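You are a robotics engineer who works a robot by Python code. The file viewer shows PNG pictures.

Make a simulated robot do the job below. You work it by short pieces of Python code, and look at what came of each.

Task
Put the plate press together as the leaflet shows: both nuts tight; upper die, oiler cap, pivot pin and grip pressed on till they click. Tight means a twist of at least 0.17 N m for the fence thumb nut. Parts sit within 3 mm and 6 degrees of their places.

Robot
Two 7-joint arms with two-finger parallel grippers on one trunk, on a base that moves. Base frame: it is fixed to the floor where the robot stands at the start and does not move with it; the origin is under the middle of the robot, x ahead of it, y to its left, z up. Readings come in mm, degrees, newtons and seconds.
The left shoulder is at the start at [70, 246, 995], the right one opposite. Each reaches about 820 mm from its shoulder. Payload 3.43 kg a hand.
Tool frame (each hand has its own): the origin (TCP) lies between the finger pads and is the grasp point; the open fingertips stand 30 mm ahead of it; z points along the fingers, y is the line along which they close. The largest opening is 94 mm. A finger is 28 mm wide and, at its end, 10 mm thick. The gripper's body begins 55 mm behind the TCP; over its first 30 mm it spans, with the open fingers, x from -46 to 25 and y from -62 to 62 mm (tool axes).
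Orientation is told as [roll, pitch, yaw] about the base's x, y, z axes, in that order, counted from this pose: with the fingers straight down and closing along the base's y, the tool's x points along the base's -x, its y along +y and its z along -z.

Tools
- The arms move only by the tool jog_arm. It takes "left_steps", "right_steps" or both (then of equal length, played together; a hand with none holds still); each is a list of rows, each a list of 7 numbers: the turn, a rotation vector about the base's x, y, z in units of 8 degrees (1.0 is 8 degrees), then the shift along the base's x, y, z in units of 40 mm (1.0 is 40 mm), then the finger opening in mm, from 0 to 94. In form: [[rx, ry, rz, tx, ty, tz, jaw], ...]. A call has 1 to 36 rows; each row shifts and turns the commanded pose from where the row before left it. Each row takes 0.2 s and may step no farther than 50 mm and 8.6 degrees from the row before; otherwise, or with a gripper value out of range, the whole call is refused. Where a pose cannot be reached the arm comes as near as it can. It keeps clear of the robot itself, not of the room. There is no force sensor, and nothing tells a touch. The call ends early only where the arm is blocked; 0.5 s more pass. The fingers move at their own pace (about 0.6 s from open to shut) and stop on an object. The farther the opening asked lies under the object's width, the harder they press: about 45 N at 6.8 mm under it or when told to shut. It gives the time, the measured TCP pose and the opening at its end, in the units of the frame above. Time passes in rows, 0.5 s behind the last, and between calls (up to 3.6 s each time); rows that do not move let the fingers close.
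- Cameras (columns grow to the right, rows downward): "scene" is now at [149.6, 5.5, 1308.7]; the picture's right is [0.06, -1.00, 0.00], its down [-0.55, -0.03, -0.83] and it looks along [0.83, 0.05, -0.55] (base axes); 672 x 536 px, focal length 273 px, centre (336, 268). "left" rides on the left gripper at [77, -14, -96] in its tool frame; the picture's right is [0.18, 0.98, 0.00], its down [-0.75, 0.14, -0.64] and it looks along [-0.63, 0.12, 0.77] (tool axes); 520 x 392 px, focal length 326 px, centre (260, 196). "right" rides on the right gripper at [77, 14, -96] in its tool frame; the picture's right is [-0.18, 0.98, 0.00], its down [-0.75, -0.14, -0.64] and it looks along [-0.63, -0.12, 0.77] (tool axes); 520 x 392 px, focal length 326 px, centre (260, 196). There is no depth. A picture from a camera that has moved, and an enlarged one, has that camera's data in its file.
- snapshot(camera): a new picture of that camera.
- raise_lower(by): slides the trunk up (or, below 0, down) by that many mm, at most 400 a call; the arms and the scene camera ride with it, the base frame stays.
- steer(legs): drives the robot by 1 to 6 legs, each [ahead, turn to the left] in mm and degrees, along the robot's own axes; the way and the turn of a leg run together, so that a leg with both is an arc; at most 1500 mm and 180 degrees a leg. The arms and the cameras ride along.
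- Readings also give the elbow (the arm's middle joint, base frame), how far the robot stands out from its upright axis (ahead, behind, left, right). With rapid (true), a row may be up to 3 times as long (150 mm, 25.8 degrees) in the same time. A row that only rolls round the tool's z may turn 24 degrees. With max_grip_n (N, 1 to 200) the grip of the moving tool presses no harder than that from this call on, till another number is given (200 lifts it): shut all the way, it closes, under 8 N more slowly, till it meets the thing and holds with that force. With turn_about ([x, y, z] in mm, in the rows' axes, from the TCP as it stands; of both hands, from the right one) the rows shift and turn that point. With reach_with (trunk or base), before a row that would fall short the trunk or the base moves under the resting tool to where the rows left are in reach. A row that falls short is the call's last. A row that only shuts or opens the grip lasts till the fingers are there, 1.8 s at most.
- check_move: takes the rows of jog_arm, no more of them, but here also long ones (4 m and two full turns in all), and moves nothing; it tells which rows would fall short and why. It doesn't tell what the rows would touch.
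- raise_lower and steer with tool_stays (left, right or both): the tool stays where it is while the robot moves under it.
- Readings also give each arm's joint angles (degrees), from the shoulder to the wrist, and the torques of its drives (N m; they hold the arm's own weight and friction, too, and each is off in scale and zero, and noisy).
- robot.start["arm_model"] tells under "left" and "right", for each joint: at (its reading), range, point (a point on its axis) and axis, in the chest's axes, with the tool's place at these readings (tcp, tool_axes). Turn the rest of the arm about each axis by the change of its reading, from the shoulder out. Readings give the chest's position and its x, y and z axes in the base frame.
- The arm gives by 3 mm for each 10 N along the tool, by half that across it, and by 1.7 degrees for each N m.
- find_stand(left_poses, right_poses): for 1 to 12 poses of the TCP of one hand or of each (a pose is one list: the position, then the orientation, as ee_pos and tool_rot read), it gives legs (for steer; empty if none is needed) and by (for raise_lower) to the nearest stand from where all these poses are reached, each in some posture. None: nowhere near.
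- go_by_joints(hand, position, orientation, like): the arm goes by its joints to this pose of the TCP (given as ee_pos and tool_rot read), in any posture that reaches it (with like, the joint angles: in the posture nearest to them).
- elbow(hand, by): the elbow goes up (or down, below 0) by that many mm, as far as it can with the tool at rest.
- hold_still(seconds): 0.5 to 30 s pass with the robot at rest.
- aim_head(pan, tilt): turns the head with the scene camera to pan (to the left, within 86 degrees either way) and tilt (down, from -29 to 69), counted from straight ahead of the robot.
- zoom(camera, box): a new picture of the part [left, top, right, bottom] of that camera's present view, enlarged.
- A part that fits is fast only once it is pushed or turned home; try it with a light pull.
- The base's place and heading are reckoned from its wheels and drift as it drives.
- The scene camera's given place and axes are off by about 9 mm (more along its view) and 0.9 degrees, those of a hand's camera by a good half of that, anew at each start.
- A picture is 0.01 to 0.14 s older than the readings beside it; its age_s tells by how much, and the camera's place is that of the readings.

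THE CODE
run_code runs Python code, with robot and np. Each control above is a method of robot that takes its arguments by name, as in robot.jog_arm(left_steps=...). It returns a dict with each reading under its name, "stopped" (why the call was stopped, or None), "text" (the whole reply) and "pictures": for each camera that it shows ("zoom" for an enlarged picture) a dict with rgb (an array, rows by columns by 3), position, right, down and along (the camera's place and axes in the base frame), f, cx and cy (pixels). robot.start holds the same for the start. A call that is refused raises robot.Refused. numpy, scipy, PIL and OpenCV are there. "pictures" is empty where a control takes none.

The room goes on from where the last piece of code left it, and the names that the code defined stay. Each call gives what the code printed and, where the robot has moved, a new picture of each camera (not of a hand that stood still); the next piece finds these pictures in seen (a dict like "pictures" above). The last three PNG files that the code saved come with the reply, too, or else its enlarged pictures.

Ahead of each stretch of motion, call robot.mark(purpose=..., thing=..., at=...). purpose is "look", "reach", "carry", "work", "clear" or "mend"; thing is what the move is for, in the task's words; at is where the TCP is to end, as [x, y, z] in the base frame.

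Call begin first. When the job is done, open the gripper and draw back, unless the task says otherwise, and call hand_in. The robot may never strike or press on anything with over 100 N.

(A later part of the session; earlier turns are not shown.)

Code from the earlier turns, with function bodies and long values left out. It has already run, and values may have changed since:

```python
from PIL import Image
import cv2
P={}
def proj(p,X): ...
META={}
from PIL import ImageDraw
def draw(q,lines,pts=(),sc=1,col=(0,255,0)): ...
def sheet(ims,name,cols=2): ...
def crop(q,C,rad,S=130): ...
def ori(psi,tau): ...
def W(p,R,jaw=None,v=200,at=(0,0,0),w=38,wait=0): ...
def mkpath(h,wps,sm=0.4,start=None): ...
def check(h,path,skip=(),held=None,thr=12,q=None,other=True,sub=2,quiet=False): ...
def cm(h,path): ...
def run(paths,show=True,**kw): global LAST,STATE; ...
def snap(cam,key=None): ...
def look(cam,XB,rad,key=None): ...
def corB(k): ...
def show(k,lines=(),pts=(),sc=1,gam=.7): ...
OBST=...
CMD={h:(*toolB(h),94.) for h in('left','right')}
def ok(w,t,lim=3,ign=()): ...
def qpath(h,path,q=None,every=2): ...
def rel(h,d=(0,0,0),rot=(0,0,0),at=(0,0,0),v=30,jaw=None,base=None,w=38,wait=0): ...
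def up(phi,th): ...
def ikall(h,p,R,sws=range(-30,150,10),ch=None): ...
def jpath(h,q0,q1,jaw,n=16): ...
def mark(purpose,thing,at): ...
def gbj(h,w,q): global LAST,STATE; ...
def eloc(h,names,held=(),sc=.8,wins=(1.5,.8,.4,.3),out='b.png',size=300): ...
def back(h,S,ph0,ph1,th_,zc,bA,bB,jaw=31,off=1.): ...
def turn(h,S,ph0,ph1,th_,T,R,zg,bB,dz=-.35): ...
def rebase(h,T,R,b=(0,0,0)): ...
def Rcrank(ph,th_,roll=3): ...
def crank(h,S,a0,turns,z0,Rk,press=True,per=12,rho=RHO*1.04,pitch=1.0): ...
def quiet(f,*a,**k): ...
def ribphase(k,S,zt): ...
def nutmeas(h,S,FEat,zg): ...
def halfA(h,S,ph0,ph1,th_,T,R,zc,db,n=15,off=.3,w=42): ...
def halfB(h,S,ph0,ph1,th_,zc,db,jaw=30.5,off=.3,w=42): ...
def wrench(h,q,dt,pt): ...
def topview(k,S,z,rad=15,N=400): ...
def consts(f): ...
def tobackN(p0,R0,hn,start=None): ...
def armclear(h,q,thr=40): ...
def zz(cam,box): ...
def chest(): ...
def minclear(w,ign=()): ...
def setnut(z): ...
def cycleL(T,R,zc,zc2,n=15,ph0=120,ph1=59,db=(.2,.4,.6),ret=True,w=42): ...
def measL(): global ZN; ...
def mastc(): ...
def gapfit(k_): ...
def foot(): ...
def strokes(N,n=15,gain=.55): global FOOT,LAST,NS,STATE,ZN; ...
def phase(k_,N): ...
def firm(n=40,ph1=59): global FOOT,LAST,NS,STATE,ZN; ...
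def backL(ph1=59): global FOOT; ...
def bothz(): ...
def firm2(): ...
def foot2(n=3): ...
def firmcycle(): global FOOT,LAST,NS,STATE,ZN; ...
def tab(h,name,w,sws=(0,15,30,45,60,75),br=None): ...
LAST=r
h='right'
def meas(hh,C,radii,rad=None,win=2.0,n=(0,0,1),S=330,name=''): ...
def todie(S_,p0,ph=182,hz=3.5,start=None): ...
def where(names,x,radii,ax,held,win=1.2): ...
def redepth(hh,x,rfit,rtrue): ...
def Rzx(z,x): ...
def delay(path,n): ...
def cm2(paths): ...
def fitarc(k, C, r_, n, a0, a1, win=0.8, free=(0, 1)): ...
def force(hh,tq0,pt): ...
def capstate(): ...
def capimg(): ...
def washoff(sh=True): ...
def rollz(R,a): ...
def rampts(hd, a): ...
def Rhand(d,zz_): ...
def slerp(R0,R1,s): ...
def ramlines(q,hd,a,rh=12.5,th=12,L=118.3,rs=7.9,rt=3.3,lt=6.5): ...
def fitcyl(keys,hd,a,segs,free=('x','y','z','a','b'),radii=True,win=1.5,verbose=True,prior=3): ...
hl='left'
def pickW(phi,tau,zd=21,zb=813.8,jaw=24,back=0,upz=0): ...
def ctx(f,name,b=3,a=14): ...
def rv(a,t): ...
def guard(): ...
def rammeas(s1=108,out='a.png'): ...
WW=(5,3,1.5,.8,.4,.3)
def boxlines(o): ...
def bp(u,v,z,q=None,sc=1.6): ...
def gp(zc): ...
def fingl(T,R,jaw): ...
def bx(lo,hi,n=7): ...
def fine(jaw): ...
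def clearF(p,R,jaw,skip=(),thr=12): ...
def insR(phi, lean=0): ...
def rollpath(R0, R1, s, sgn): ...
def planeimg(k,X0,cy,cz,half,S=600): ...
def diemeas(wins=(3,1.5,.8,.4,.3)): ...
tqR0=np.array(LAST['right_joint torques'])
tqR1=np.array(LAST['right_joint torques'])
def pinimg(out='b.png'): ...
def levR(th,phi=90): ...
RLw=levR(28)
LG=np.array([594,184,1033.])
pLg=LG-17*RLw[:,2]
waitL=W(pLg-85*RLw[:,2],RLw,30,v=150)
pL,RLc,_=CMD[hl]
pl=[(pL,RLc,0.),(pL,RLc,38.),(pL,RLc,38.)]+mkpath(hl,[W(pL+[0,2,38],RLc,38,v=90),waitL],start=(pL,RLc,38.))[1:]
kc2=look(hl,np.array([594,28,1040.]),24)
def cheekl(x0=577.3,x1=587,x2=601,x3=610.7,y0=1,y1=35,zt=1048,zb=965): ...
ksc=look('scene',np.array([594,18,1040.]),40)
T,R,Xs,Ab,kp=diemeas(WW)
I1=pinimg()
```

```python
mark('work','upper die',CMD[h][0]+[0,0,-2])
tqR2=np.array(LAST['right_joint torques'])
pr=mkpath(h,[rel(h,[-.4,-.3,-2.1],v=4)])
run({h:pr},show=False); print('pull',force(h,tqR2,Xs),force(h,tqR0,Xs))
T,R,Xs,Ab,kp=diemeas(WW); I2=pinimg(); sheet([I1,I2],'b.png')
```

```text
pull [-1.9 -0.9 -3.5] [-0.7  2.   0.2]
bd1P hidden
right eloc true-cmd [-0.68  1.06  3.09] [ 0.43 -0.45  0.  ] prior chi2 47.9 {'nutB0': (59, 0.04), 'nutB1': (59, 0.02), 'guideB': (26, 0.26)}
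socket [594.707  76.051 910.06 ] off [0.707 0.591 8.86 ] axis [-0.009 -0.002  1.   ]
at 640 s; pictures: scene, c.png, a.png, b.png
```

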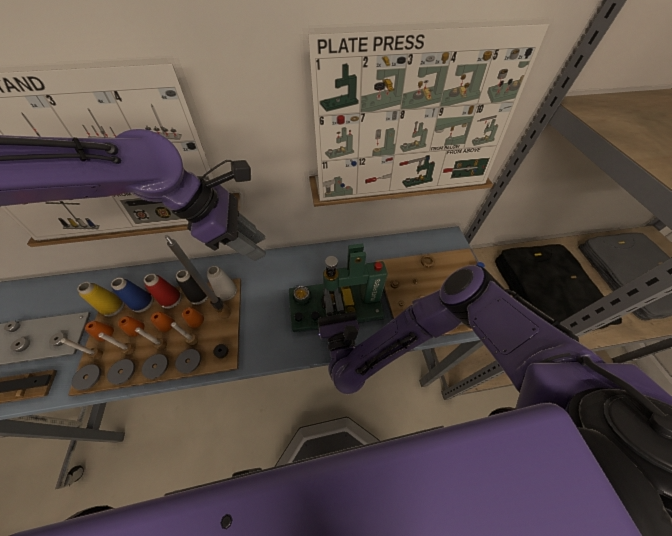

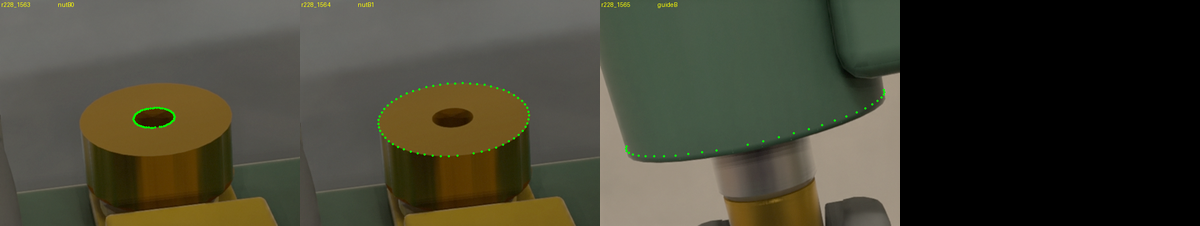

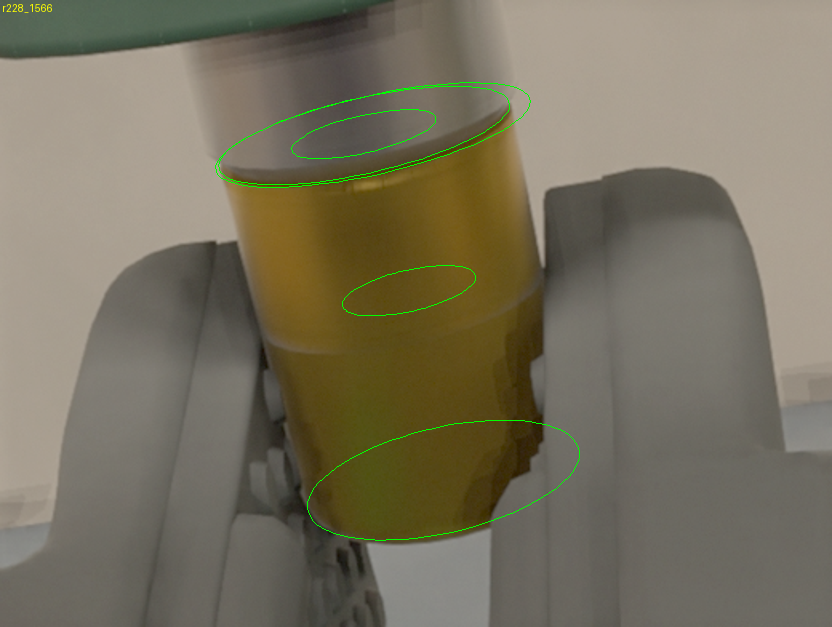

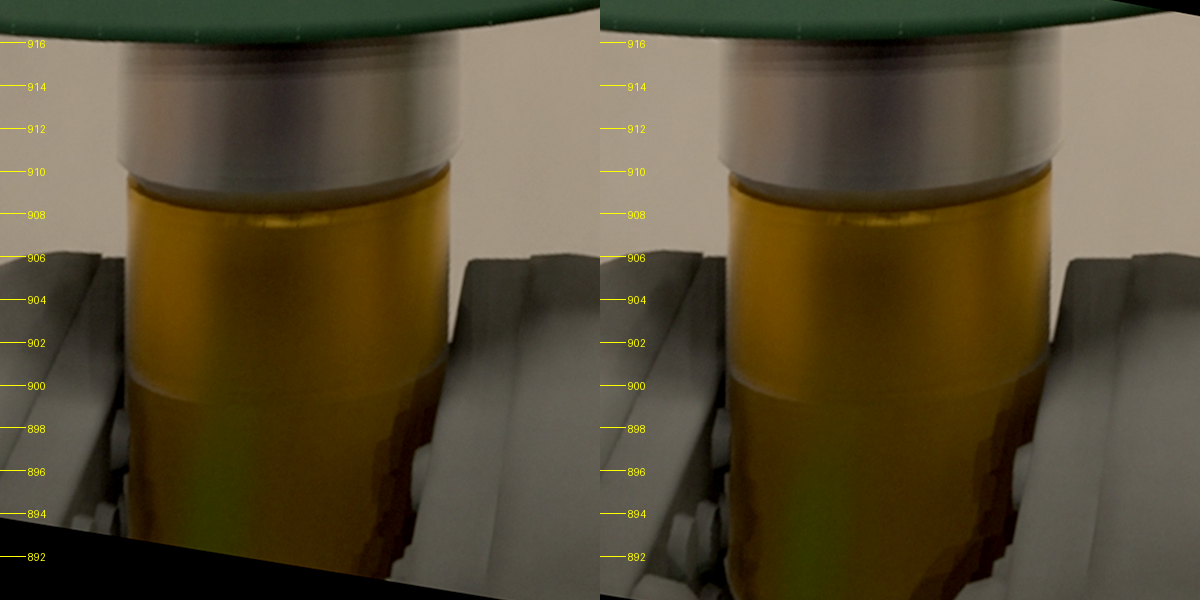

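```python
pr=mkpath(h,[rel(h,[0,0,-1.3],v=4)])
run({h:pr},show=False); print('pull',force(h,tqR2,Xs),force(h,tqR0,Xs))
T,R,Xs,Ab,kp=diemeas(WW); I2=pinimg(); sheet([I1,I2],'b.png')
```

```text
pull [-1.1  1.2 -4.8] [ 0.1  4.1 -1.1]
bd1P hidden
right eloc true-cmd [-0.72  1.13  3.29] [ 0.43 -0.4   0.03] prior chi2 43.9 {'nutB0': (59, 0.04), 'nutB1': (59, 0.02), 'guideB': (25, 0.28)}
socket [594.698  76.124 908.943] off [0.698 0.664 7.743] axis [-0.008 -0.002  1.   ]
at 641 s; pictures: scene, c.png, a.png, b.png
```

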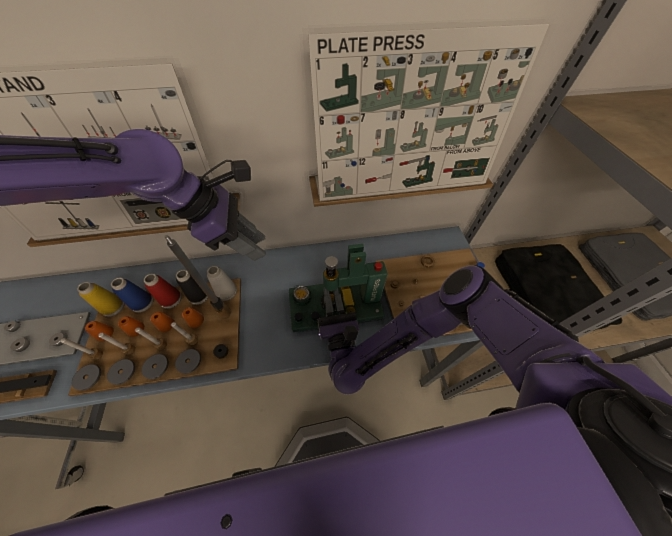

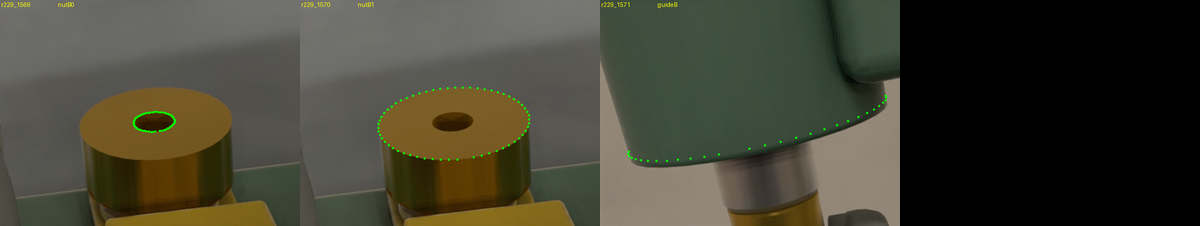

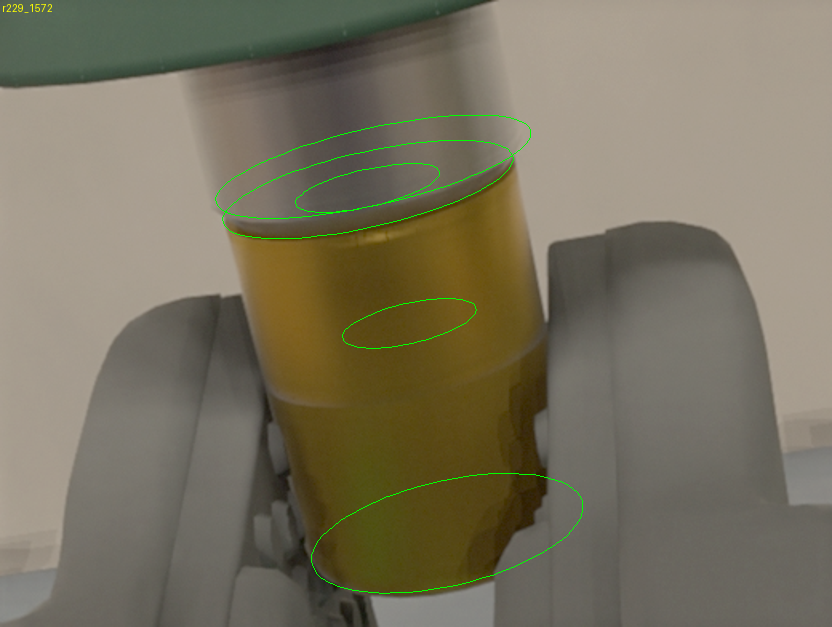

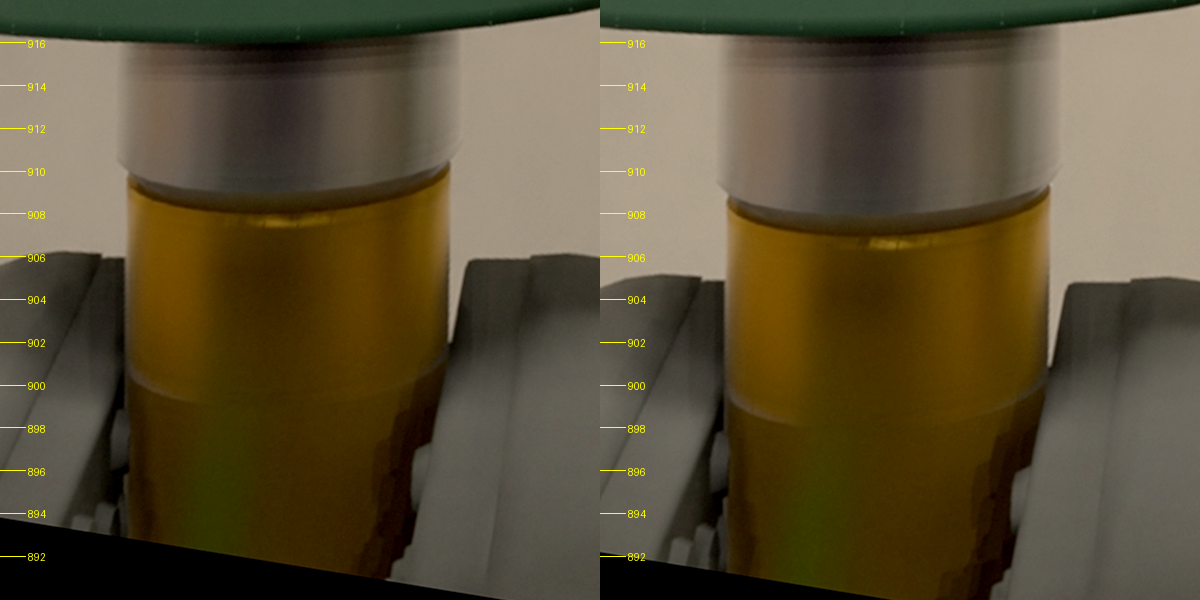

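```python
tqR3=np.array(LAST['right_joint torques'])
pr=mkpath(h,[rel(h,[0,0,-1.1],v=4)])
run({h:pr},show=False); print('pull',force(h,tqR3,Xs),force(h,tqR0,Xs))
T,R,Xs,Ab,kp=diemeas(WW); I3=pinimg(); sheet([I2,I3],'b.png')
```

```text
pull [ 2.5  1.4 -3.5] [ 2.6  5.4 -4.6]
bd1P hidden
right eloc true-cmd [-0.63  1.26  4.39] [ 0.46 -0.57 -0.09] prior chi2 71.9 {'nutB0': (59, 0.03), 'nutB1': (59, 0.02), 'guideB': (25, 0.21)}
socket [594.714  76.21  909.   ] off [0.714 0.75  7.8  ] axis [-0.011 -0.003  1.   ]
at 642 s; pictures: scene, c.png, a.png, b.png
```

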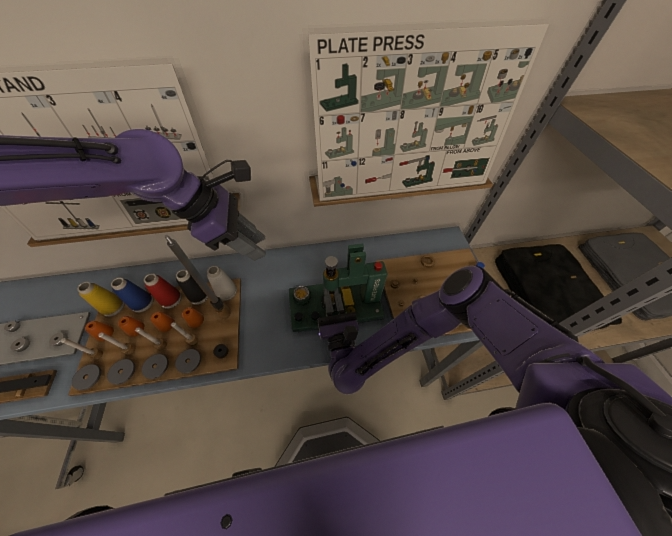

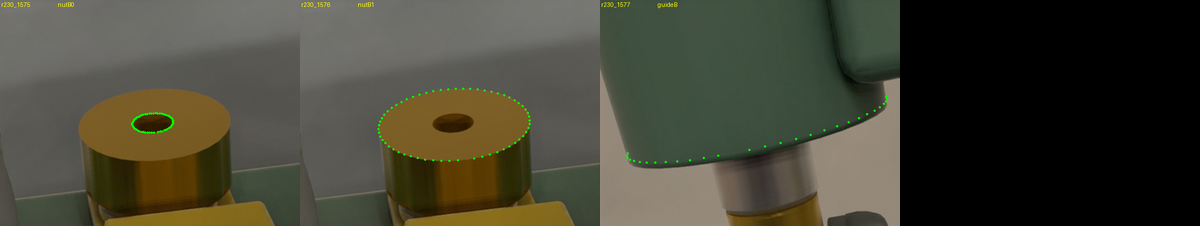

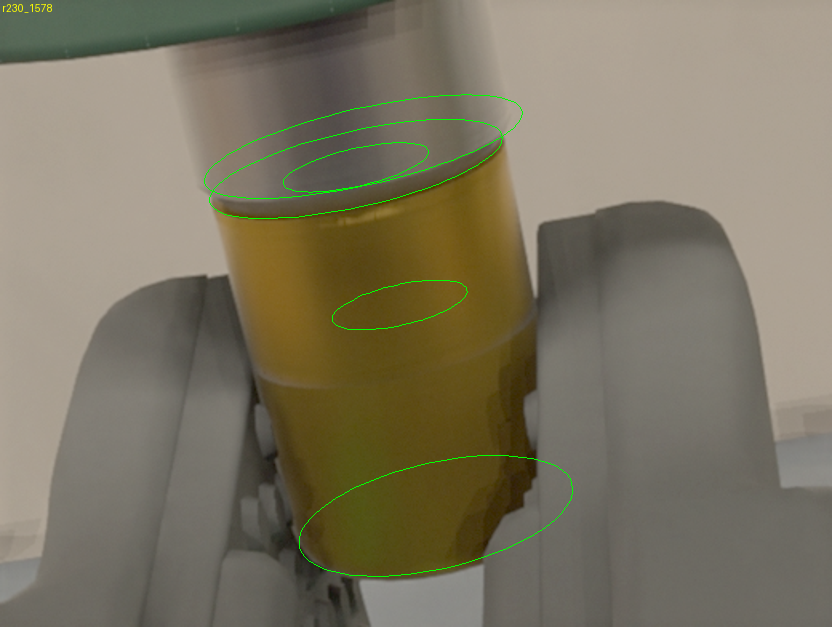

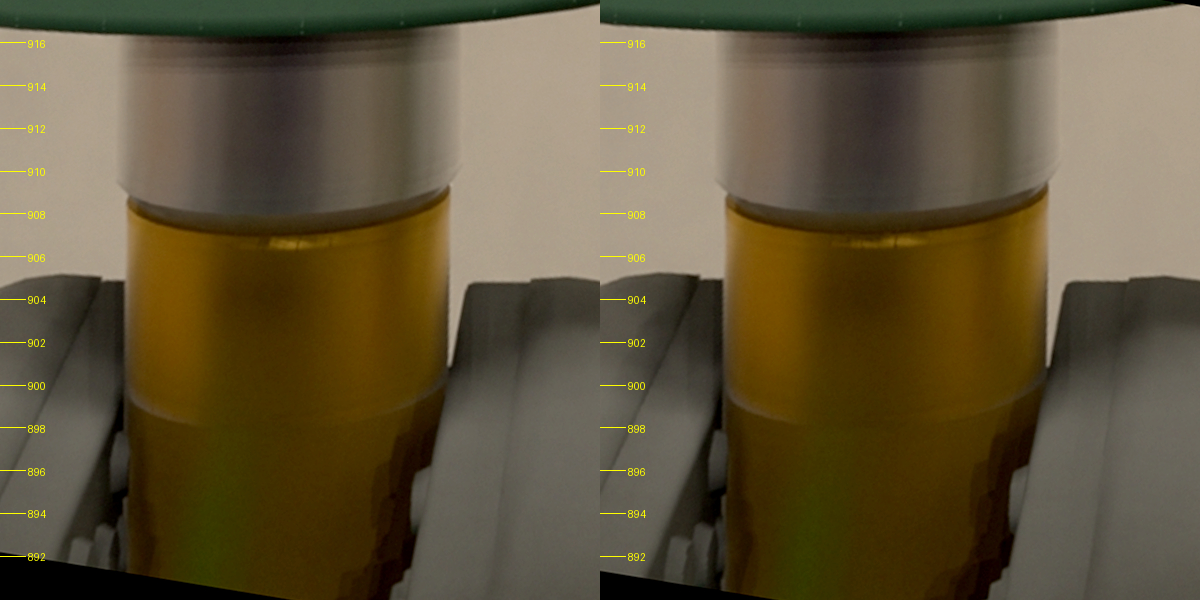

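```python
for tau in (0,15,25):
    R=ori(270,tau)
    tab(h,'pick %d'%tau,W(np.array([475,-186,833])-15*R[:,2],R),(-30,-15,0,15,30,45))
    tab(h,'  place',W(np.array([594,108,1033])-15*R[:,2],R),(0,15,30,45,60))
kd=look('scene',np.array([475,-175,833.]),135); show(kd,boxlines(OBST['lever']),sc=1.5).save('a.png')
```

```text
pick 0 -30:114 -11 -21 120 -90 28 -11 | -15:119 1 -14 120 -93 14 -10 | 0:122 15 -9 120 -3 -1 -101 | 15:123 28 -3 120 -86 -14 -20 | 15:123 28 -3 120 86 14 152 | 30:124 42 2 120 -89 -28 -19 | 30:124 42 2 120 76 28 146 | 45:121 56 9 120 -91 -42 -19 | 45:121 56 9 120 66 42 138
  place 0:144 -15 20 96 13 -51 -48 | 15:139 -4 28 96 -6 -54 -33 | 15:139 -4 28 96 144 54 117 | 30:132 5 37 96 -23 -60 -19 | 30:132 5 37 96 124 60 127 | 45:124 13 48 96 -35 -69 -8 | 45:124 13 48 96 105 69 133 | 60:114 20 60 96 -45 -81 1 | 60:114 20 60 96 88 81 134
pick 15 -30:112 -1 -25 115 -104 45 -16 | -15:117 10 -19 115 -112 31 -10 | 0:121 23 -13 115 59 -19 -164 | 0:121 23 -13 115 -130 19 6 | 15:124 36 -8 115 4 -12 -120 | 30:126 49 -3 115 -48 -18 -72 | 30:126 49 -3 115 121 18 98 | 45:126 63 3 115 -67 -31 -55 | 45:126 63 3 115 96 31 108
  place 0:145 -11 15 102 34 -43 -74 | 15:140 0 23 102 9 -41 -57 | 30:134 11 32 102 -14 -44 -39 | 30:134 11 32 102 142 44 117 | 45:126 20 43 102 -32 -52 -23 | 45:126 20 43 102 119 52 128 | 60:116 28 56 102 -45 -62 -12 | 60:116 28 56 102 100 62 133
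pick 25 -30:110 4 -27 111 -112 57 -20 | -15:115 16 -21 111 -121 44 -12 | 0:120 28 -15 111 59 -32 -162 | 0:120 28 -15 111 -136 32 1 | 15:123 41 -10 111 27 -24 -141 | 30:126 54 -4 111 -13 -24 -108 | 30:126 54 -4 111 154 24 58 | 45:126 67 2 111 -42 -31 -83 | 45:126 67 2 111 121 31 80
  place 0:144 -9 12 105 52 -43 -94 | 0:144 -9 12 105 -150 43 63 | 15:140 3 20 105 26 -37 -78 | 30:135 14 29 105 -1 -36 -58 | 30:135 14 29 105 159 36 102 | 45:127 24 39 105 -25 -42 -38 | 45:127 24 39 105 132 42 119 | 60:117 33 53 105 -41 -51 -23 | 60:117 33 53 105 110 51 129
at 642 s; pictures: a.png
```

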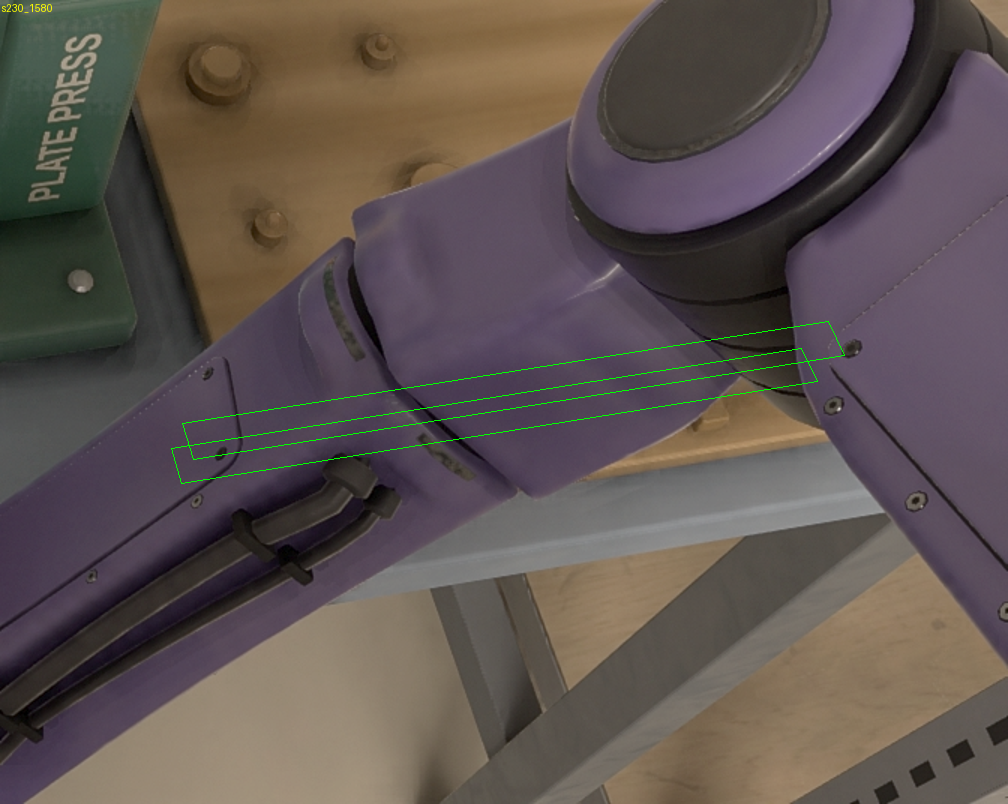

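```python
c=[]
for k_ in P:
    if k_[0]=='s' and k_ in META and k_[1:4].isdigit() and int(k_[1:4])>=195:
        qq=corB(k_);uv=proj(qq,np.array([[475,-60,833.],[475,-290,833.],[475,-110,833.]]));Hh,Ww=P[k_]['rgb'].shape[:2]
        ins=[(0<u<Ww and 0<v<Hh) for u,v in uv]
        if ins[0]: c.append((round(qq['f']),k_,ins))
print(sorted(c,reverse=True)[:14])
for psi in (180,225,270):
    tab(h,'pinpick %d'%psi,W([625.5,-377.2,880],ori(psi,0)),(-15,0,15,30,45))
for ro in (0,-45,-90,45,90,180):
    R=rollz(up(180,90),ro); tab(h,'pinins %d %s'%(ro,R[:,0].round(1)),W([545,17.75,1032.85],R),(0,20,40,60,80))
```

```text
[(1639, 's221_1521', [np.True_, np.False_, np.False_]), (1627, 's216_1502', [np.True_, np.True_, np.True_]), (1434, 's230_1580', [np.True_, np.True_, np.True_])]
pinpick 180 -15:109 23 -22 70 34 -46 -31 | 0:112 31 -12 70 11 -44 -19 | 15:113 40 -1 70 -10 -46 -7 | 15:113 40 -1 70 145 46 148 | 30:112 50 11 70 -28 -51 4 | 30:112 50 11 70 123 51 157 | 45:106 58 27 70 -43 -59 13 | 45:106 58 27 70 104 59 161
pinpick 225 -15:109 23 -22 70 34 -46 -76 | 0:112 31 -12 70 11 -44 -64 | 15:113 40 -1 70 -10 -46 -52 | 15:113 40 -1 70 145 46 103 | 30:112 50 11 70 -28 -51 -40 | 30:112 50 11 70 123 51 112 | 45:106 58 27 70 -43 -59 -31 | 45:106 58 27 70 104 59 116
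pinpick 270 -15:109 23 -22 70 34 -46 -121 | 0:112 31 -12 70 11 -44 -109 | 15:113 40 -1 70 -10 -46 -97 | 15:113 40 -1 70 145 46 58 | 30:112 50 11 70 -28 -51 -85 | 30:112 50 11 70 123 51 67 | 45:106 58 27 70 -43 -59 -76 | 45:106 58 27 70 104 59 71
pinins 0 [ 0. -0.  1.] 20:117 -11 21 134 -100 -143 50 | 20:117 -11 21 134 -34 143 116 | 40:109 6 25 134 -109 -153 40 | 40:109 6 25 134 -59 153 90 | 60:99 23 33 134 -130 -150 19 | 60:99 23 33 134 -75 150 74 | 80:84 38 46 134 -157 -137 -8 | 80:84 38 46 134 -81 137 67
pinins -45 [0.  0.7 0.7] 20:117 -11 21 134 -100 -143 5 | 20:117 -11 21 134 -34 143 71 | 40:109 6 25 134 -109 -153 -4 | 40:109 6 25 134 -59 153 45 | 60:99 23 33 134 -130 -150 -25 | 60:99 23 33 134 -75 150 29 | 80:84 38 46 134 -157 -137 -53 | 80:84 38 46 134 -81 137 22
pinins -90 [0. 1. 0.] 20:117 -11 21 134 -100 -143 -39 | 20:117 -11 21 134 -34 143 26 | 40:109 6 25 134 -109 -153 -49 | 40:109 6 25 134 -59 153 0 | 60:99 23 33 134 -130 -150 -70 | 60:99 23 33 134 -75 150 -15 | 80:84 38 46 134 -157 -137 -98 | 80:84 38 46 134 -81 137 -22
pinins 45 [-0.  -0.7  0.7] 20:117 -11 21 134 -100 -143 95 | 20:117 -11 21 134 -34 143 161 | 40:109 6 25 134 -109 -153 85 | 40:109 6 25 134 -59 153 135 | 60:99 23 33 134 -130 -150 64 | 60:99 23 33 134 -75 150 119 | 80:84 38 46 134 -157 -137 36 | 80:84 38 46 134 -81 137 112
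pinins 90 [-0. -1.  0.] 20:117 -11 21 134 -100 -143 140 | 20:117 -11 21 134 -34 143 -153 | 40:109 6 25 134 -109 -153 130 | 60:99 23 33 134 -130 -150 109 | 60:99 23 33 134 -75 150 164 | 80:84 38 46 134 -157 -137 81 | 80:84 38 46 134 -81 137 157
pinins 180 [-0. -0. -1.] 20:117 -11 21 134 -100 -143 -129 | 20:117 -11 21 134 -34 143 -63 | 40:109 6 25 134 -109 -153 -139 | 40:109 6 25 134 -59 153 -89 | 60:99 23 33 134 -130 -150 -160 | 60:99 23 33 134 -75 150 -105 | 80:84 38 46 134 -81 137 -112
at 642 s; pictures: none, as the robot has not moved
```

```python
qq=corB('s216_1502')
def planeZ(k,z,x0,x1,y0,y1,sc=4):
    q=corB(k);xs=np.arange(x1,x0,-1/sc);ys=np.arange(y1,y0,-1/sc);X_,Y_=np.meshgrid(xs,ys,indexing='ij');uv=proj(q,np.stack([X_.ravel(),Y_.ravel(),np.full(X_.size,z)],1)).astype(np.float32)
    im=cv2.remap(P[k]['rgb'],uv[:,0].reshape(X_.shape),uv[:,1].reshape(X_.shape),cv2.INTER_CUBIC);I=Image.fromarray(np.clip((im/255.)**.7*255,0,255).astype(np.uint8));D=ImageDraw.Draw(I)
    for y in range(int(np.ceil(y0/10))*10,int(y1),10): u=(y1-y)*sc;D.line([(u,0),(u,8)],fill='yellow');D.text((u-10,10),str(y),fill='yellow') if y%20==0 else None
    for x in range(int(np.ceil(x0/10))*10,int(x1),10): v=(x1-x)*sc;D.line([(0,v),(8,v)],fill='yellow');D.text((10,v-5),str(x),fill='yellow')
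    return I
I1=planeZ('s216_1502',844,445,505,-300,-45,5); I2=planeZ('s216_1502',833,445,505,-300,-45,5)
sheet([I1,I2],'a.png',1)
c=[]
X=np.array([625.5,-377.2,853.])
for k_ in P:
    if k_[0] in 'rs' and k_ in META:
        try:
            qq=corB(k_);dd=X-qq['position']
            if dd@qq['along']<=0: continue
            u,v=proj(qq,X[None])[0];Hh,Ww=P[k_]['rgb'].shape[:2]
            if 25<u<Ww-25 and 25<v<Hh-25: c.append((round(qq['f']/np.linalg.norm(dd),1),k_,np.degrees(np.arcsin(-dd[2]/np.linalg.norm(dd))).round()))
        except Exception as e: pass
c.sort(reverse=True); print(c[:14])
```

```text
[(np.float64(6.5), 'r14_97', np.float64(59.0)), (np.float64(2.2), 's0b', np.float64(38.0)), (np.float64(1.9), 's4t2', np.float64(44.0)), (np.float64(1.8), 's218_1508', np.float64(46.0)), (np.float64(1.8), 's217_1505', np.float64(46.0)), (np.float64(1.8), 's216_1502', np.float64(46.0)), (np.float64(1.8), 's216_1501', np.float64(46.0)), (np.float64(1.8), 's216_1500', np.float64(46.0)), (np.float64(1.8), 's209_1440', np.float64(46.0)), (np.float64(1.8), 's205_1419', np.float64(46.0)), (np.float64(1.8), 's204_1417', np.float64(46.0)), (np.float64(1.8), 's12_88', np.float64(42.0)), (np.float64(1.4), 'r2a', np.float64(42.0)), (np.float64(1.3), 's4t', np.float64(44.0))]
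at 642 s; pictures: a.png
```

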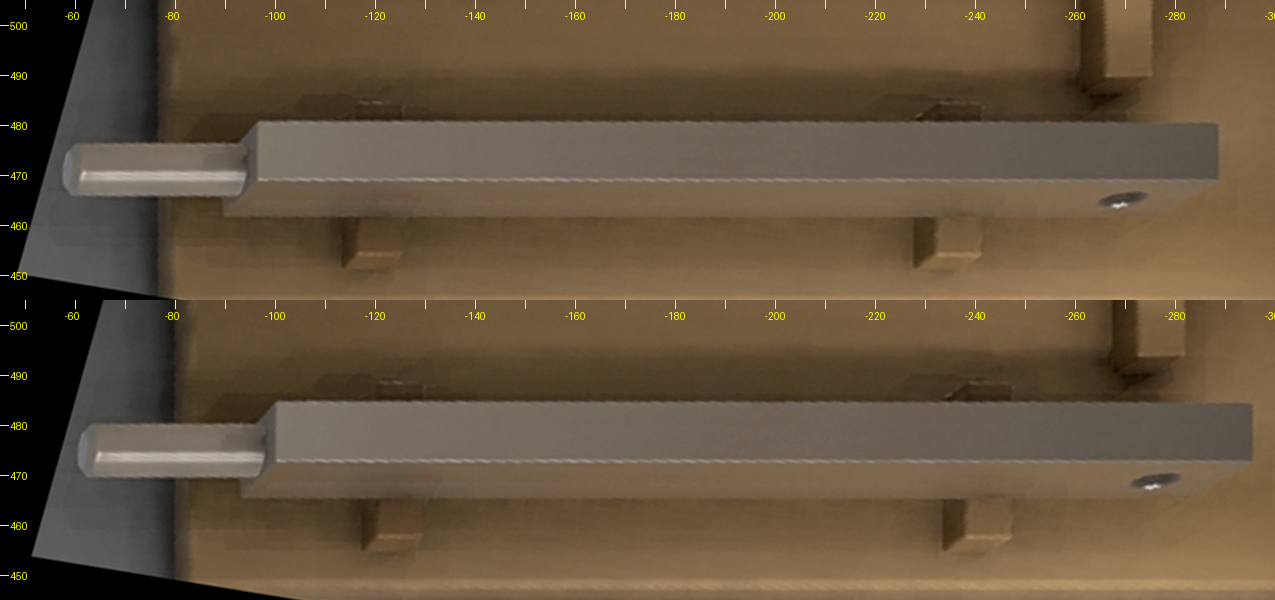

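```python
OBST['lever']=('b',[468.9,-288.6,822],[480.8,-96.4,844]); OBST['tang']=('b',[469.8,-96.4,828],[479.8,-62.5,838])
OBST['lb1']=('b',[459,-253,812.1],[491,-241,823]); OBST['lb2']=('b',[459,-135,812.1],[491,-123,823]); OBST.pop('die',None)
OBST['udie']=('c',594,75.55,7.5,890,909)
RLv=ori(270,15); LVc=np.array([474.85,-186,833.]); pLv=LVc-16*RLv[:,2]
hovLv=W(pLv-40*RLv[:,2],RLv,30)
p0,R0,_=CMD[h]
pr=[(p0,R0,0.),(p0+[0,0,2],R0,30.),(p0+[0,0,2],R0,30.)]+mkpath(h,[W(p0+[-32,0,6],R0,30,v=80),W(p0+[-62,-25,42],slerp(R0,RLv,.1),30,v=140)],start=(p0+[0,0,2],R0,30.))[1:]
q1,w=check(h,pr,skip=('udie',),thr=15); t=cm(h,pr)
for sw in (35,50):
    q2=[q for s,q,m in ikall(h,hovLv['p'],RLv,[sw]) if q[5]<0 and abs(q[2])<100][0]; print(q2.round())
    pj,qs=jpath(h,q1,q2,30); q,w=check(h,pj,thr=25,q=q1,qs=qs); print([p[0].round().tolist() for p in pj[::2]])
pj=mkpath(h,[W([490,-60,930],slerp(pr[-1][1],RLv,.5),30),hovLv],start=pr[-1]); q,w=check(h,pj,thr=25,q=q1); qpath(h,pj,q=q1)
```

```text
right 8 rows; ik err 0.2 q [  58.   27.   54.  112. -103.  149.   68.] elbow [ 410. -207. 1091.] | close: [((5.2, 1), ('body', 'nutF')), ((7.8, 1), ('conn', 'plate')), ((9.7, 4), ('tip', 'ramS')), ((10.9, 6), ('tip', 'guide')), ((12.4, 2), ('body', 'bd2P')), ((12.9, 1), ('conn', 'bench')), ((13.2, 1), ('fing', 'nutF')), ((13.6, 1), ('body', 'bench')), ((13.7, 1), ('wrist', 'bench')), ((14.2, 1), ('fing', 'ramS'))]
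every row is in reach
[140.  54. -10. 120. -49. -27. -70.]
right 16 rows; ik err 0.0 q [140.  54. -10. 120. -49. -27. -70.] elbow [ 326. -337. 1358.] | close: [((-22.7, 9), ('fing', 'column')), ((-22.7, 10), ('tip', 'column')), ((-19.0, 7), ('tip', 'guide')), ((-15.7, 7), ('tip', 'beam')), ((-15.3, 7), ('fing', 'beam')), ((-5.9, 4), ('tip', 'springP')), ((-5.5, 6), ('tip', 'ramS')), ((-5.1, 6), ('tip', 'udie')), ((-4.1, 5), ('fing', 'guide')), ((-2.0, 8), ('body', 'column')), ((-1.6, 4), ('tip', 'bwP')), ((-1.2, 9), ('conn', 'column')), ((-0.1, 6), ('fing', 'bwP')), ((1.7, 15), ('tip', 'lever')), ((4.1, 3), ('fing', 'cheeks')), ((5.8, 6), ('fing', 'springP')), ((7.1, 5), ('fing', 'ramS')), ((8.2, 3), ('tip', 'cheeks')), ((8.7, 5), ('fing', 'udie')), ((15.3, 15), ('fing', 'lever')), ((20.1, 8), ('conn', 'capP')), ((20.1, 13), ('tip', 'w1H')), ((21.3, 7), ('body', 'beam')), ((23.2, 10), ('cam', 'lever')), ((23.7, 14), ('tip', 'ldieH')), ((24.8, 14), ('tip', 'lb2'))]
[[516.0, 49.0, 920.0], [545.0, 60.0, 946.0], [564.0, 64.0, 949.0], [576.0, 50.0, 933.0], [582.0, 15.0, 910.0], [577.0, -37.0, 888.0], [558.0, -98.0, 876.0], [523.0, -155.0, 876.0], [475.0, -200.0, 887.0]]
[144.  67.  -7. 120. -64. -40. -56.]
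right 16 rows; ik err 0.0 q [144.  67.  -7. 120. -64. -40. -56.] elbow [ 285. -371. 1319.] | close: [((-22.9, 10), ('tip', 'column')), ((-22.8, 8), ('fing', 'column')), ((-19.1, 3), ('tip', 'guide')), ((-15.9, 8), ('fing', 'beam')), ((-15.9, 8), ('tip', 'beam')), ((-11.4, 6), ('tip', 'springP')), ((-8.5, 7), ('fing', 'cheeks')), ((-8.2, 5), ('fing', 'guide')), ((-6.5, 7), ('body', 'column')), ((-3.4, 7), ('conn', 'column')), ((-1.7, 6), ('tip', 'bwP')), ((-0.9, 3), ('tip', 'cheeks')), ((1.2, 6), ('fing', 'bwP')), ((5.3, 5), ('fing', 'springP')), ((6.3, 6), ('tip', 'ramS')), ((6.3, 15), ('tip', 'lever')), ((8.8, 6), ('fing', 'ramS')), ((10.7, 4), ('tip', 'ramP')), ((13.2, 4), ('fing', 'ramP')), ((15.0, 7), ('conn', 'capP')), ((15.9, 6), ('tip', 'udie')), ((16.1, 6), ('body', 'beam')), ((16.9, 8), ('body', 'capP')), ((18.0, 6), ('fing', 'udie')), ((21.9, 9), ('fing', 'capP')), ((22.0, 15), ('fing', 'lever')), ((24.1, 6), ('body', 'cheeks'))]
[[516.0, 49.0, 920.0], [551.0, 55.0, 955.0], [572.0, 56.0, 964.0], [584.0, 40.0, 952.0], [590.0, 3.0, 929.0], [583.0, -50.0, 907.0], [561.0, -108.0, 891.0], [523.0, -161.0, 884.0], [475.0, -200.0, 887.0]]
right 19 rows; ik err 0.1 q [ 60.  91.  87. 120.  71.  64. 100.] elbow [ 220. -395. 1234.] | close: [((13.9, 19), ('tip', 'lever'))]
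2 [513.  37. 921.] [352. -87. -13.] [ 60.  29.  54. 116. -98. 151.  71.] [ 412. -216. 1099.] 0
4 [507.  10. 924.] [342. -76. -20.] [ 65.  33.  54. 124. -82. 149.  83.] [ 416. -236. 1124.] 0
6 [501. -15. 926.] [331. -64. -25.] [ 66.  41.  58. 131. -63. 138.  98.] [ 401. -271. 1140.] 0
8 [495. -41. 928.] [319. -51. -27.] [ 64.  52.  66. 137. -45. 124. 109.] [ 369. -311. 1151.] 0
10 [489. -68. 927.] [307. -36. -26.] [ 62.  63.  75. 141. -24. 108. 118.] [ 330. -347. 1168.] 0
12 [ 485. -102.  917.] [295. -20. -23.] [ 60.  75.  82. 141.  -1.  90. 124.] [ 285. -375. 1193.] 0
14 [ 482. -135.  907.] [285.  -6. -17.] [ 60.  83.  86. 137.  23.  75. 123.] [ 251. -388. 1215.] 0
16 [ 478. -167.  897.] [277.   5.  -9.] [ 60.  89.  87. 130.  47.  66. 114.] [ 228. -394. 1229.] 0
18 [ 475. -196.  889.] [271.  14.  -1.] [ 60.  91.  87. 121.  68.  64. 102.] [ 220. -395. 1234.] 0
at 642 s; pictures: scene
```

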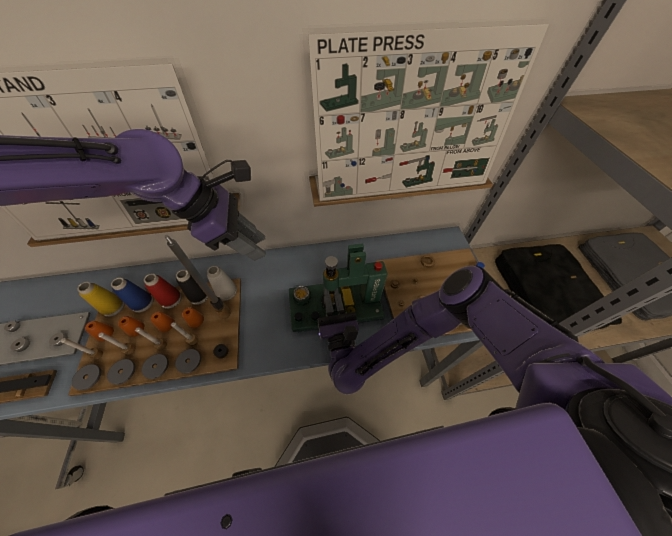

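```python
def qsol(hh,w,sw,br):
    L=[q for s,q,m in ikall(hh,w['p'],w['R'],[sw]) if q[5]*br>0 and abs(q[2])<100]; return L[0] if L else None
pr0=[(p0,R0,0.),(p0+[0,0,2],R0,30.),(p0+[0,0,2],R0,30.)]
res=[]
for nm,wps in {'A':[W(p0+[-32,0,6],R0,30,v=80),W(p0+[-70,-25,42],slerp(R0,RLv,.1),30,v=140)],
               'B':[W(p0+[-32,0,6],R0,30,v=80),W([490,-40,925],up(195,85),30,v=180)],
               'C':[W(p0+[-32,0,6],R0,30,v=80),W([500,20,915],up(190,92),30,v=180),W([480,-110,925],up(215,78),30,v=200)]}.items():
    pa=pr0+mkpath(h,wps,start=pr0[-1])[1:]; q1,w=quiet(check,h,pa,skip=('udie',),thr=15); print(nm,q1.round(),len(pa))
    for tau,sw,br in [(15,35,-1),(15,50,-1),(0,30,-1),(30,-15,1),(30,0,1),(35,-8,1)]:
        R=ori(270,tau); hv_=W(LVc-(16+55)*R[:,2],R,30); q2=qsol(h,hv_,sw,br)
        if q2 is None: continue
        pj,qs=jpath(h,q1,q2,30); q,w=quiet(check,h,pj,thr=40,q=q1,qs=qs); L=sum(np.linalg.norm(a[0]-b[0]) for a,b in zip(pj,pj[1:]))
        print('   ',tau,sw,br,q2.round(),minclear(w),round(L),np.array([p[0] for p in pj]).max(0).round())
```

```text
A [  56.   27.   54.  112. -105.  150.   66.] 10
    15 35 -1 [145.  53. -12. 121. -46. -29. -72.] (-22.7, ('fing', 'column')) 394 [580.  65. 952.]
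    15 50 -1 [150.  66. -11. 121. -61. -41. -57.] (-22.7, ('fing', 'column')) 400 [589.  58. 967.]
    0 30 -1 [138.  41.  -4. 127. -77. -31. -29.] (6.9, ('tip', 'lever')) 452 [528. 122. 976.]
    30 -15 1 [ 123.   20.  -28.  111. -136.   55.  -10.] (1.5, ('tip', 'lever')) 420 [510.  95. 957.]
    30 0 1 [ 129.   31.  -23.  111. -151.   44.    4.] (11.7, ('tip', 'lever')) 430 [516.  90. 979.]
    35 -8 1 [ 124.   28.  -26.  107. -145.   56.   -6.] (9.2, ('tip', 'lever')) 396 [514.  81. 962.]
B [ 84.  41.  21. 128. -93. 123.  94.] 11
    15 35 -1 [145.  53. -12. 121. -46. -29. -72.] (4.0, ('tip', 'column')) 239 [533. -31. 926.]
    15 50 -1 [150.  66. -11. 121. -61. -41. -57.] (0.6, ('tip', 'column')) 238 [536. -31. 931.]
    0 30 -1 [138.  41.  -4. 127. -77. -31. -29.] (4.1, ('tip', 'lever')) 296 [499.  20. 934.]
    30 -15 1 [ 123.   20.  -28.  111. -136.   55.  -10.] (2.8, ('tip', 'lever')) 270 [491.  -9. 931.]
    30 0 1 [ 129.   31.  -23.  111. -151.   44.    4.] (11.3, ('tip', 'lever')) 290 [494.  -4. 946.]
    35 -8 1 [ 124.   28.  -26.  107. -145.   56.   -6.] (8.4, ('tip', 'lever')) 258 [494. -16. 936.]
C [ 106.   38.  -11.  127. -102.  105.  124.] 13
    15 35 -1 [145.  53. -12. 121. -46. -29. -72.] (2.5, ('tip', 'lever')) 157 [ 514. -110.  925.]
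    15 50 -1 [150.  66. -11. 121. -61. -41. -57.] (7.5, ('tip', 'lever')) 147 [ 510. -109.  925.]
    0 30 -1 [138.  41.  -4. 127. -77. -31. -29.] (-5.2, ('tip', 'lever')) 174 [481. -75. 925.]
    30 -15 1 [ 123.   20.  -28.  111. -136.   55.  -10.] (8.6, ('tip', 'lever')) 152 [480. -99. 925.]
    30 0 1 [ 129.   31.  -23.  111. -151.   44.    4.] (13.0, ('tip', 'lever')) 173 [480. -90. 928.]
    35 -8 1 [ 124.   28.  -26.  107. -145.   56.   -6.] (10.5, ('tip', 'lever')) 151 [ 480. -100.  925.]
at 642 s; pictures: none, as the robot has not moved
```

```python
wps=[W(p0+[-32,0,6],R0,30,v=80),W([500,20,915],up(190,92),30,v=180),W([482,-105,935],rollz(up(212,78),-35),30,v=200)]
pa=pr0+mkpath(h,wps,start=pr0[-1])[1:]; q1,w=check(h,pa,skip=('udie',),thr=12); t=cm(h,pa)
print([clearF(a+[-.7,1.2,3],b,j,skip=('udie',))[:2] for a,b,j in pa[:6]])
hovLv=W(pLv-62*RLv[:,2],RLv,30); q2=qsol(h,hovLv,45,-1); print(q2.round())
pj,qs=jpath(h,q1,q2,30); q,w=check(h,pj,thr=30,q=q1,qs=qs); print([p[0].round().tolist() for p in pj[::2]])
# carry preview
preE=W(np.array([594,147.75,1036])-16*RLv[:,2],RLv,0)
pc=mkpath(h,[W(pLv,RLv,30),W(pLv+[0,0,60],RLv,0),W([500,-60,1030],RLv,0),W([545,143,1062],RLv,0),preE],start=(hovLv['p'],RLv,30.)); qpath(h,pc,q=q2)
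```

```text
right 15 rows; ik err 0.3 q [108.  39. -10. 130. -99. 105.  87.] elbow [ 415. -283. 1288.] | close: [((5.2, 1), ('body', 'nutF')), ((7.8, 1), ('conn', 'plate')), ((9.8, 4), ('tip', 'ramS'))]
every row is in reach
[[(5.6, 'body', 'nutF'), (7.6, 'tip', 'ramS')], [(6.4, 'body', 'nutF'), (8.9, 'conn', 'plate')], [(6.4, 'body', 'nutF'), (8.9, 'conn', 'plate')], [(8.8, 'tip', 'ramS'), (9.7, 'body', 'nutF')], [(7.5, 'tip', 'ramS')], []]
[151.  62. -13. 121. -56. -38. -62.]
right 16 rows; ik err 0.0 q [151.  62. -13. 121. -56. -38. -62.] elbow [ 286. -361. 1349.] | close: [((12.3, 12), ('tip', 'lever')), ((27.7, 12), ('fing', 'lever'))]
[[482.0, -105.0, 935.0], [494.0, -104.0, 924.0], [503.0, -110.0, 912.0], [510.0, -122.0, 900.0], [512.0, -138.0, 891.0], [509.0, -156.0, 886.0], [501.0, -174.0, 888.0], [490.0, -191.0, 895.0], [475.0, -206.0, 908.0]]
2 [ 475. -197.  875.] [270.  15.   0.] [138.  62.  -5. 119. -62. -33. -59.] [ 307. -359. 1327.] 0
4 [ 476. -186.  897.] [270.  15.   0.] [143.  61.  -7. 122. -61. -35. -56.] [ 303. -356. 1342.] 0
6 [ 484. -142.  953.] [270.  15.   0.] [150.  54.  -3. 128. -55. -38. -49.] [ 305. -337. 1381.] 0
8 [ 495.  -87. 1004.] [270.  15.   0.] [152.  47.   7. 131. -47. -42. -41.] [ 315. -311. 1412.] 0
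10 [ 508.  -24. 1036.] [270.  15.   0.] [148.  38.  20. 129. -40. -43. -34.] [ 341. -271. 1432.] 0
12 [ 524.   49. 1047.] [270.  15.   0.] [142.  27.  32. 123. -34. -42. -28.] [ 376. -216. 1441.] 0
14 [ 542.  120. 1058.] [270.  15.   0.] [137.  16.  40. 113. -28. -44. -23.] [ 400. -161. 1439.] 0
16 [ 586.  144. 1053.] [270.  15.   0.] [130.  12.  42. 100. -25. -49. -25.] [ 423. -139. 1415.] 0
at 642 s; pictures: scene
```

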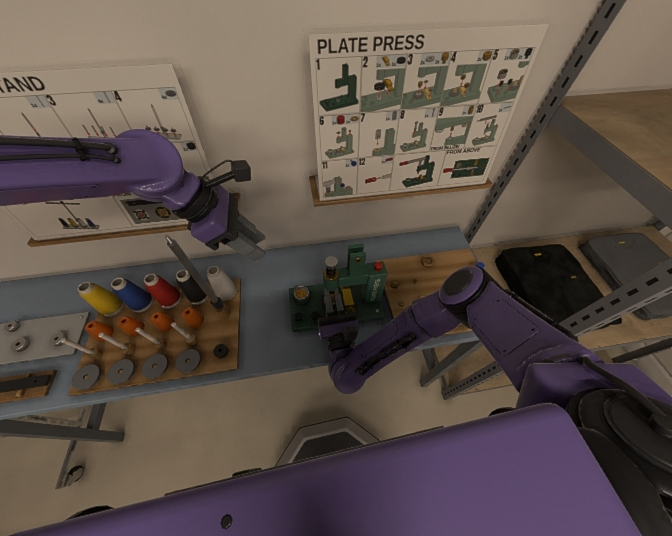

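```python
mark('clear','upper die',p0+[-32,0,6])
pa=pr0+mkpath(h,[W(p0+[-34,-1,7],R0,30,v=80)],start=pr0[-1])[1:]
run({h:pa})
T,R=eloc(h,['nutF0','nutF1','nutB0','nutB1','bd1P','guideB'],out=None,wins=WW)
kp=look(h,np.array([594,75.5,904.]),20); im,ys,zs=planeimg(kp,594.,75.5,903,18)
I=Image.fromarray(np.clip((im/255.)**.6*255*1.3-40,0,255).astype(np.uint8));D=ImageDraw.Draw(I)
for z in range(886,920,2): v=np.interp(-z,-zs,np.arange(600));D.line([(0,v),(25,v)],fill='yellow');D.text((28,v-5),str(z),fill='yellow')
I.save('a.png')
```

```text
t 644.2 chest z 1248.2
right cmd [544.1  73.5 884.9] [   2.2 -101.6   -0.6] err cam [-0.9  2.5 -1.2] ee [-1.8  1.7 -0.9] [0.2 0.1 0.1] grip 30.6 q [57, 18, 48, 94, -102, 143, 73] elbow [ 417. -166. 1077.]
right eloc true-cmd [-2.61  2.49 -0.46] [ 0.32  0.17 -0.  ] prior chi2 35.8 {'nutF0': (59, 0.04), 'nutF1': (21, 0.06), 'nutB0': (59, 0.06), 'nutB1': (36, 0.04), 'bd1P': (53, 0.2), 'guideB': (26, 0.17)}
at 644 s; pictures: scene, right, a.png
```

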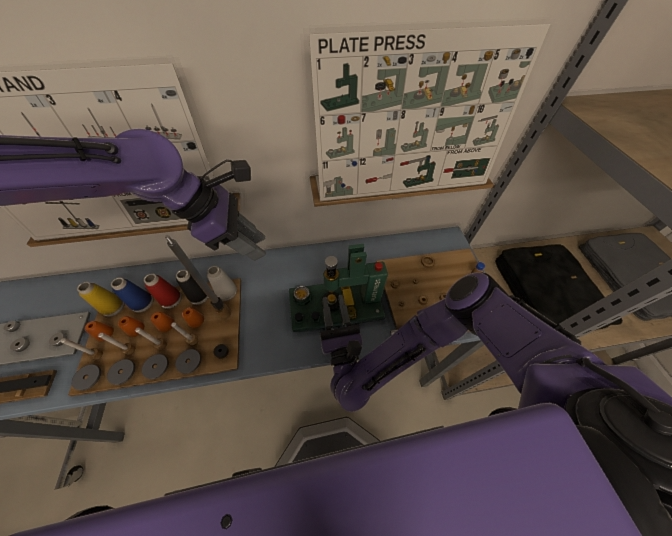

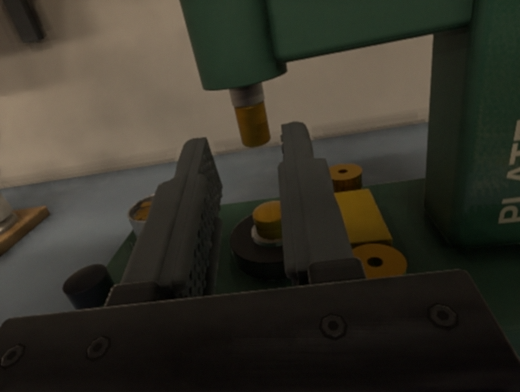

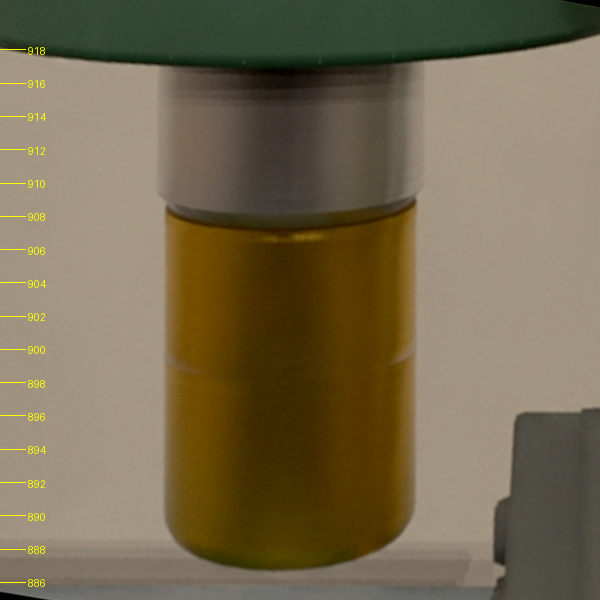

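```python
wps=[W([503,22,912],up(190,92),30,v=180),W([482,-105,935],rollz(up(212,78),-35),30,v=200)]
pa=mkpath(h,wps); q1,w=check(h,pa,thr=12); t=cm(h,pa)
if ok(w,t,6):
    mark('reach','lever',pLv)
    run({h:pa},show=False)
    q1=np.array(LAST['right_joint angles']); pj,qs=jpath(h,q1,q2,30); q,w=check(h,pj,thr=30,q=q1,qs=qs)
    if minclear(w)[0]>8: gbj(h,hovLv,q2)
```

```text
right 10 rows; ik err 0.3 q [107.  39. -10. 130. -99. 105.  86.] elbow [ 418. -284. 1287.] | close: []
every row is in reach
right 16 rows; ik err 0.0 q [151.  62. -13. 121. -56. -38. -62.] elbow [ 289. -362. 1349.] | close: [((12.0, 13), ('tip', 'lever')), ((27.1, 12), ('fing', 'lever'))]
t 650.0 None
right cmd [ 474.8 -206.2  908.3] [270.  15.   0.] err cam [-0.8  1.  -0.9] ee [ 0.1  0.9 -0.4] [0.1 0.1 0.1] grip 30.6 q [150, 60, -14, 121, -54, -36, -64] elbow [ 296. -356. 1354.]
at 650 s; pictures: scene, right
```

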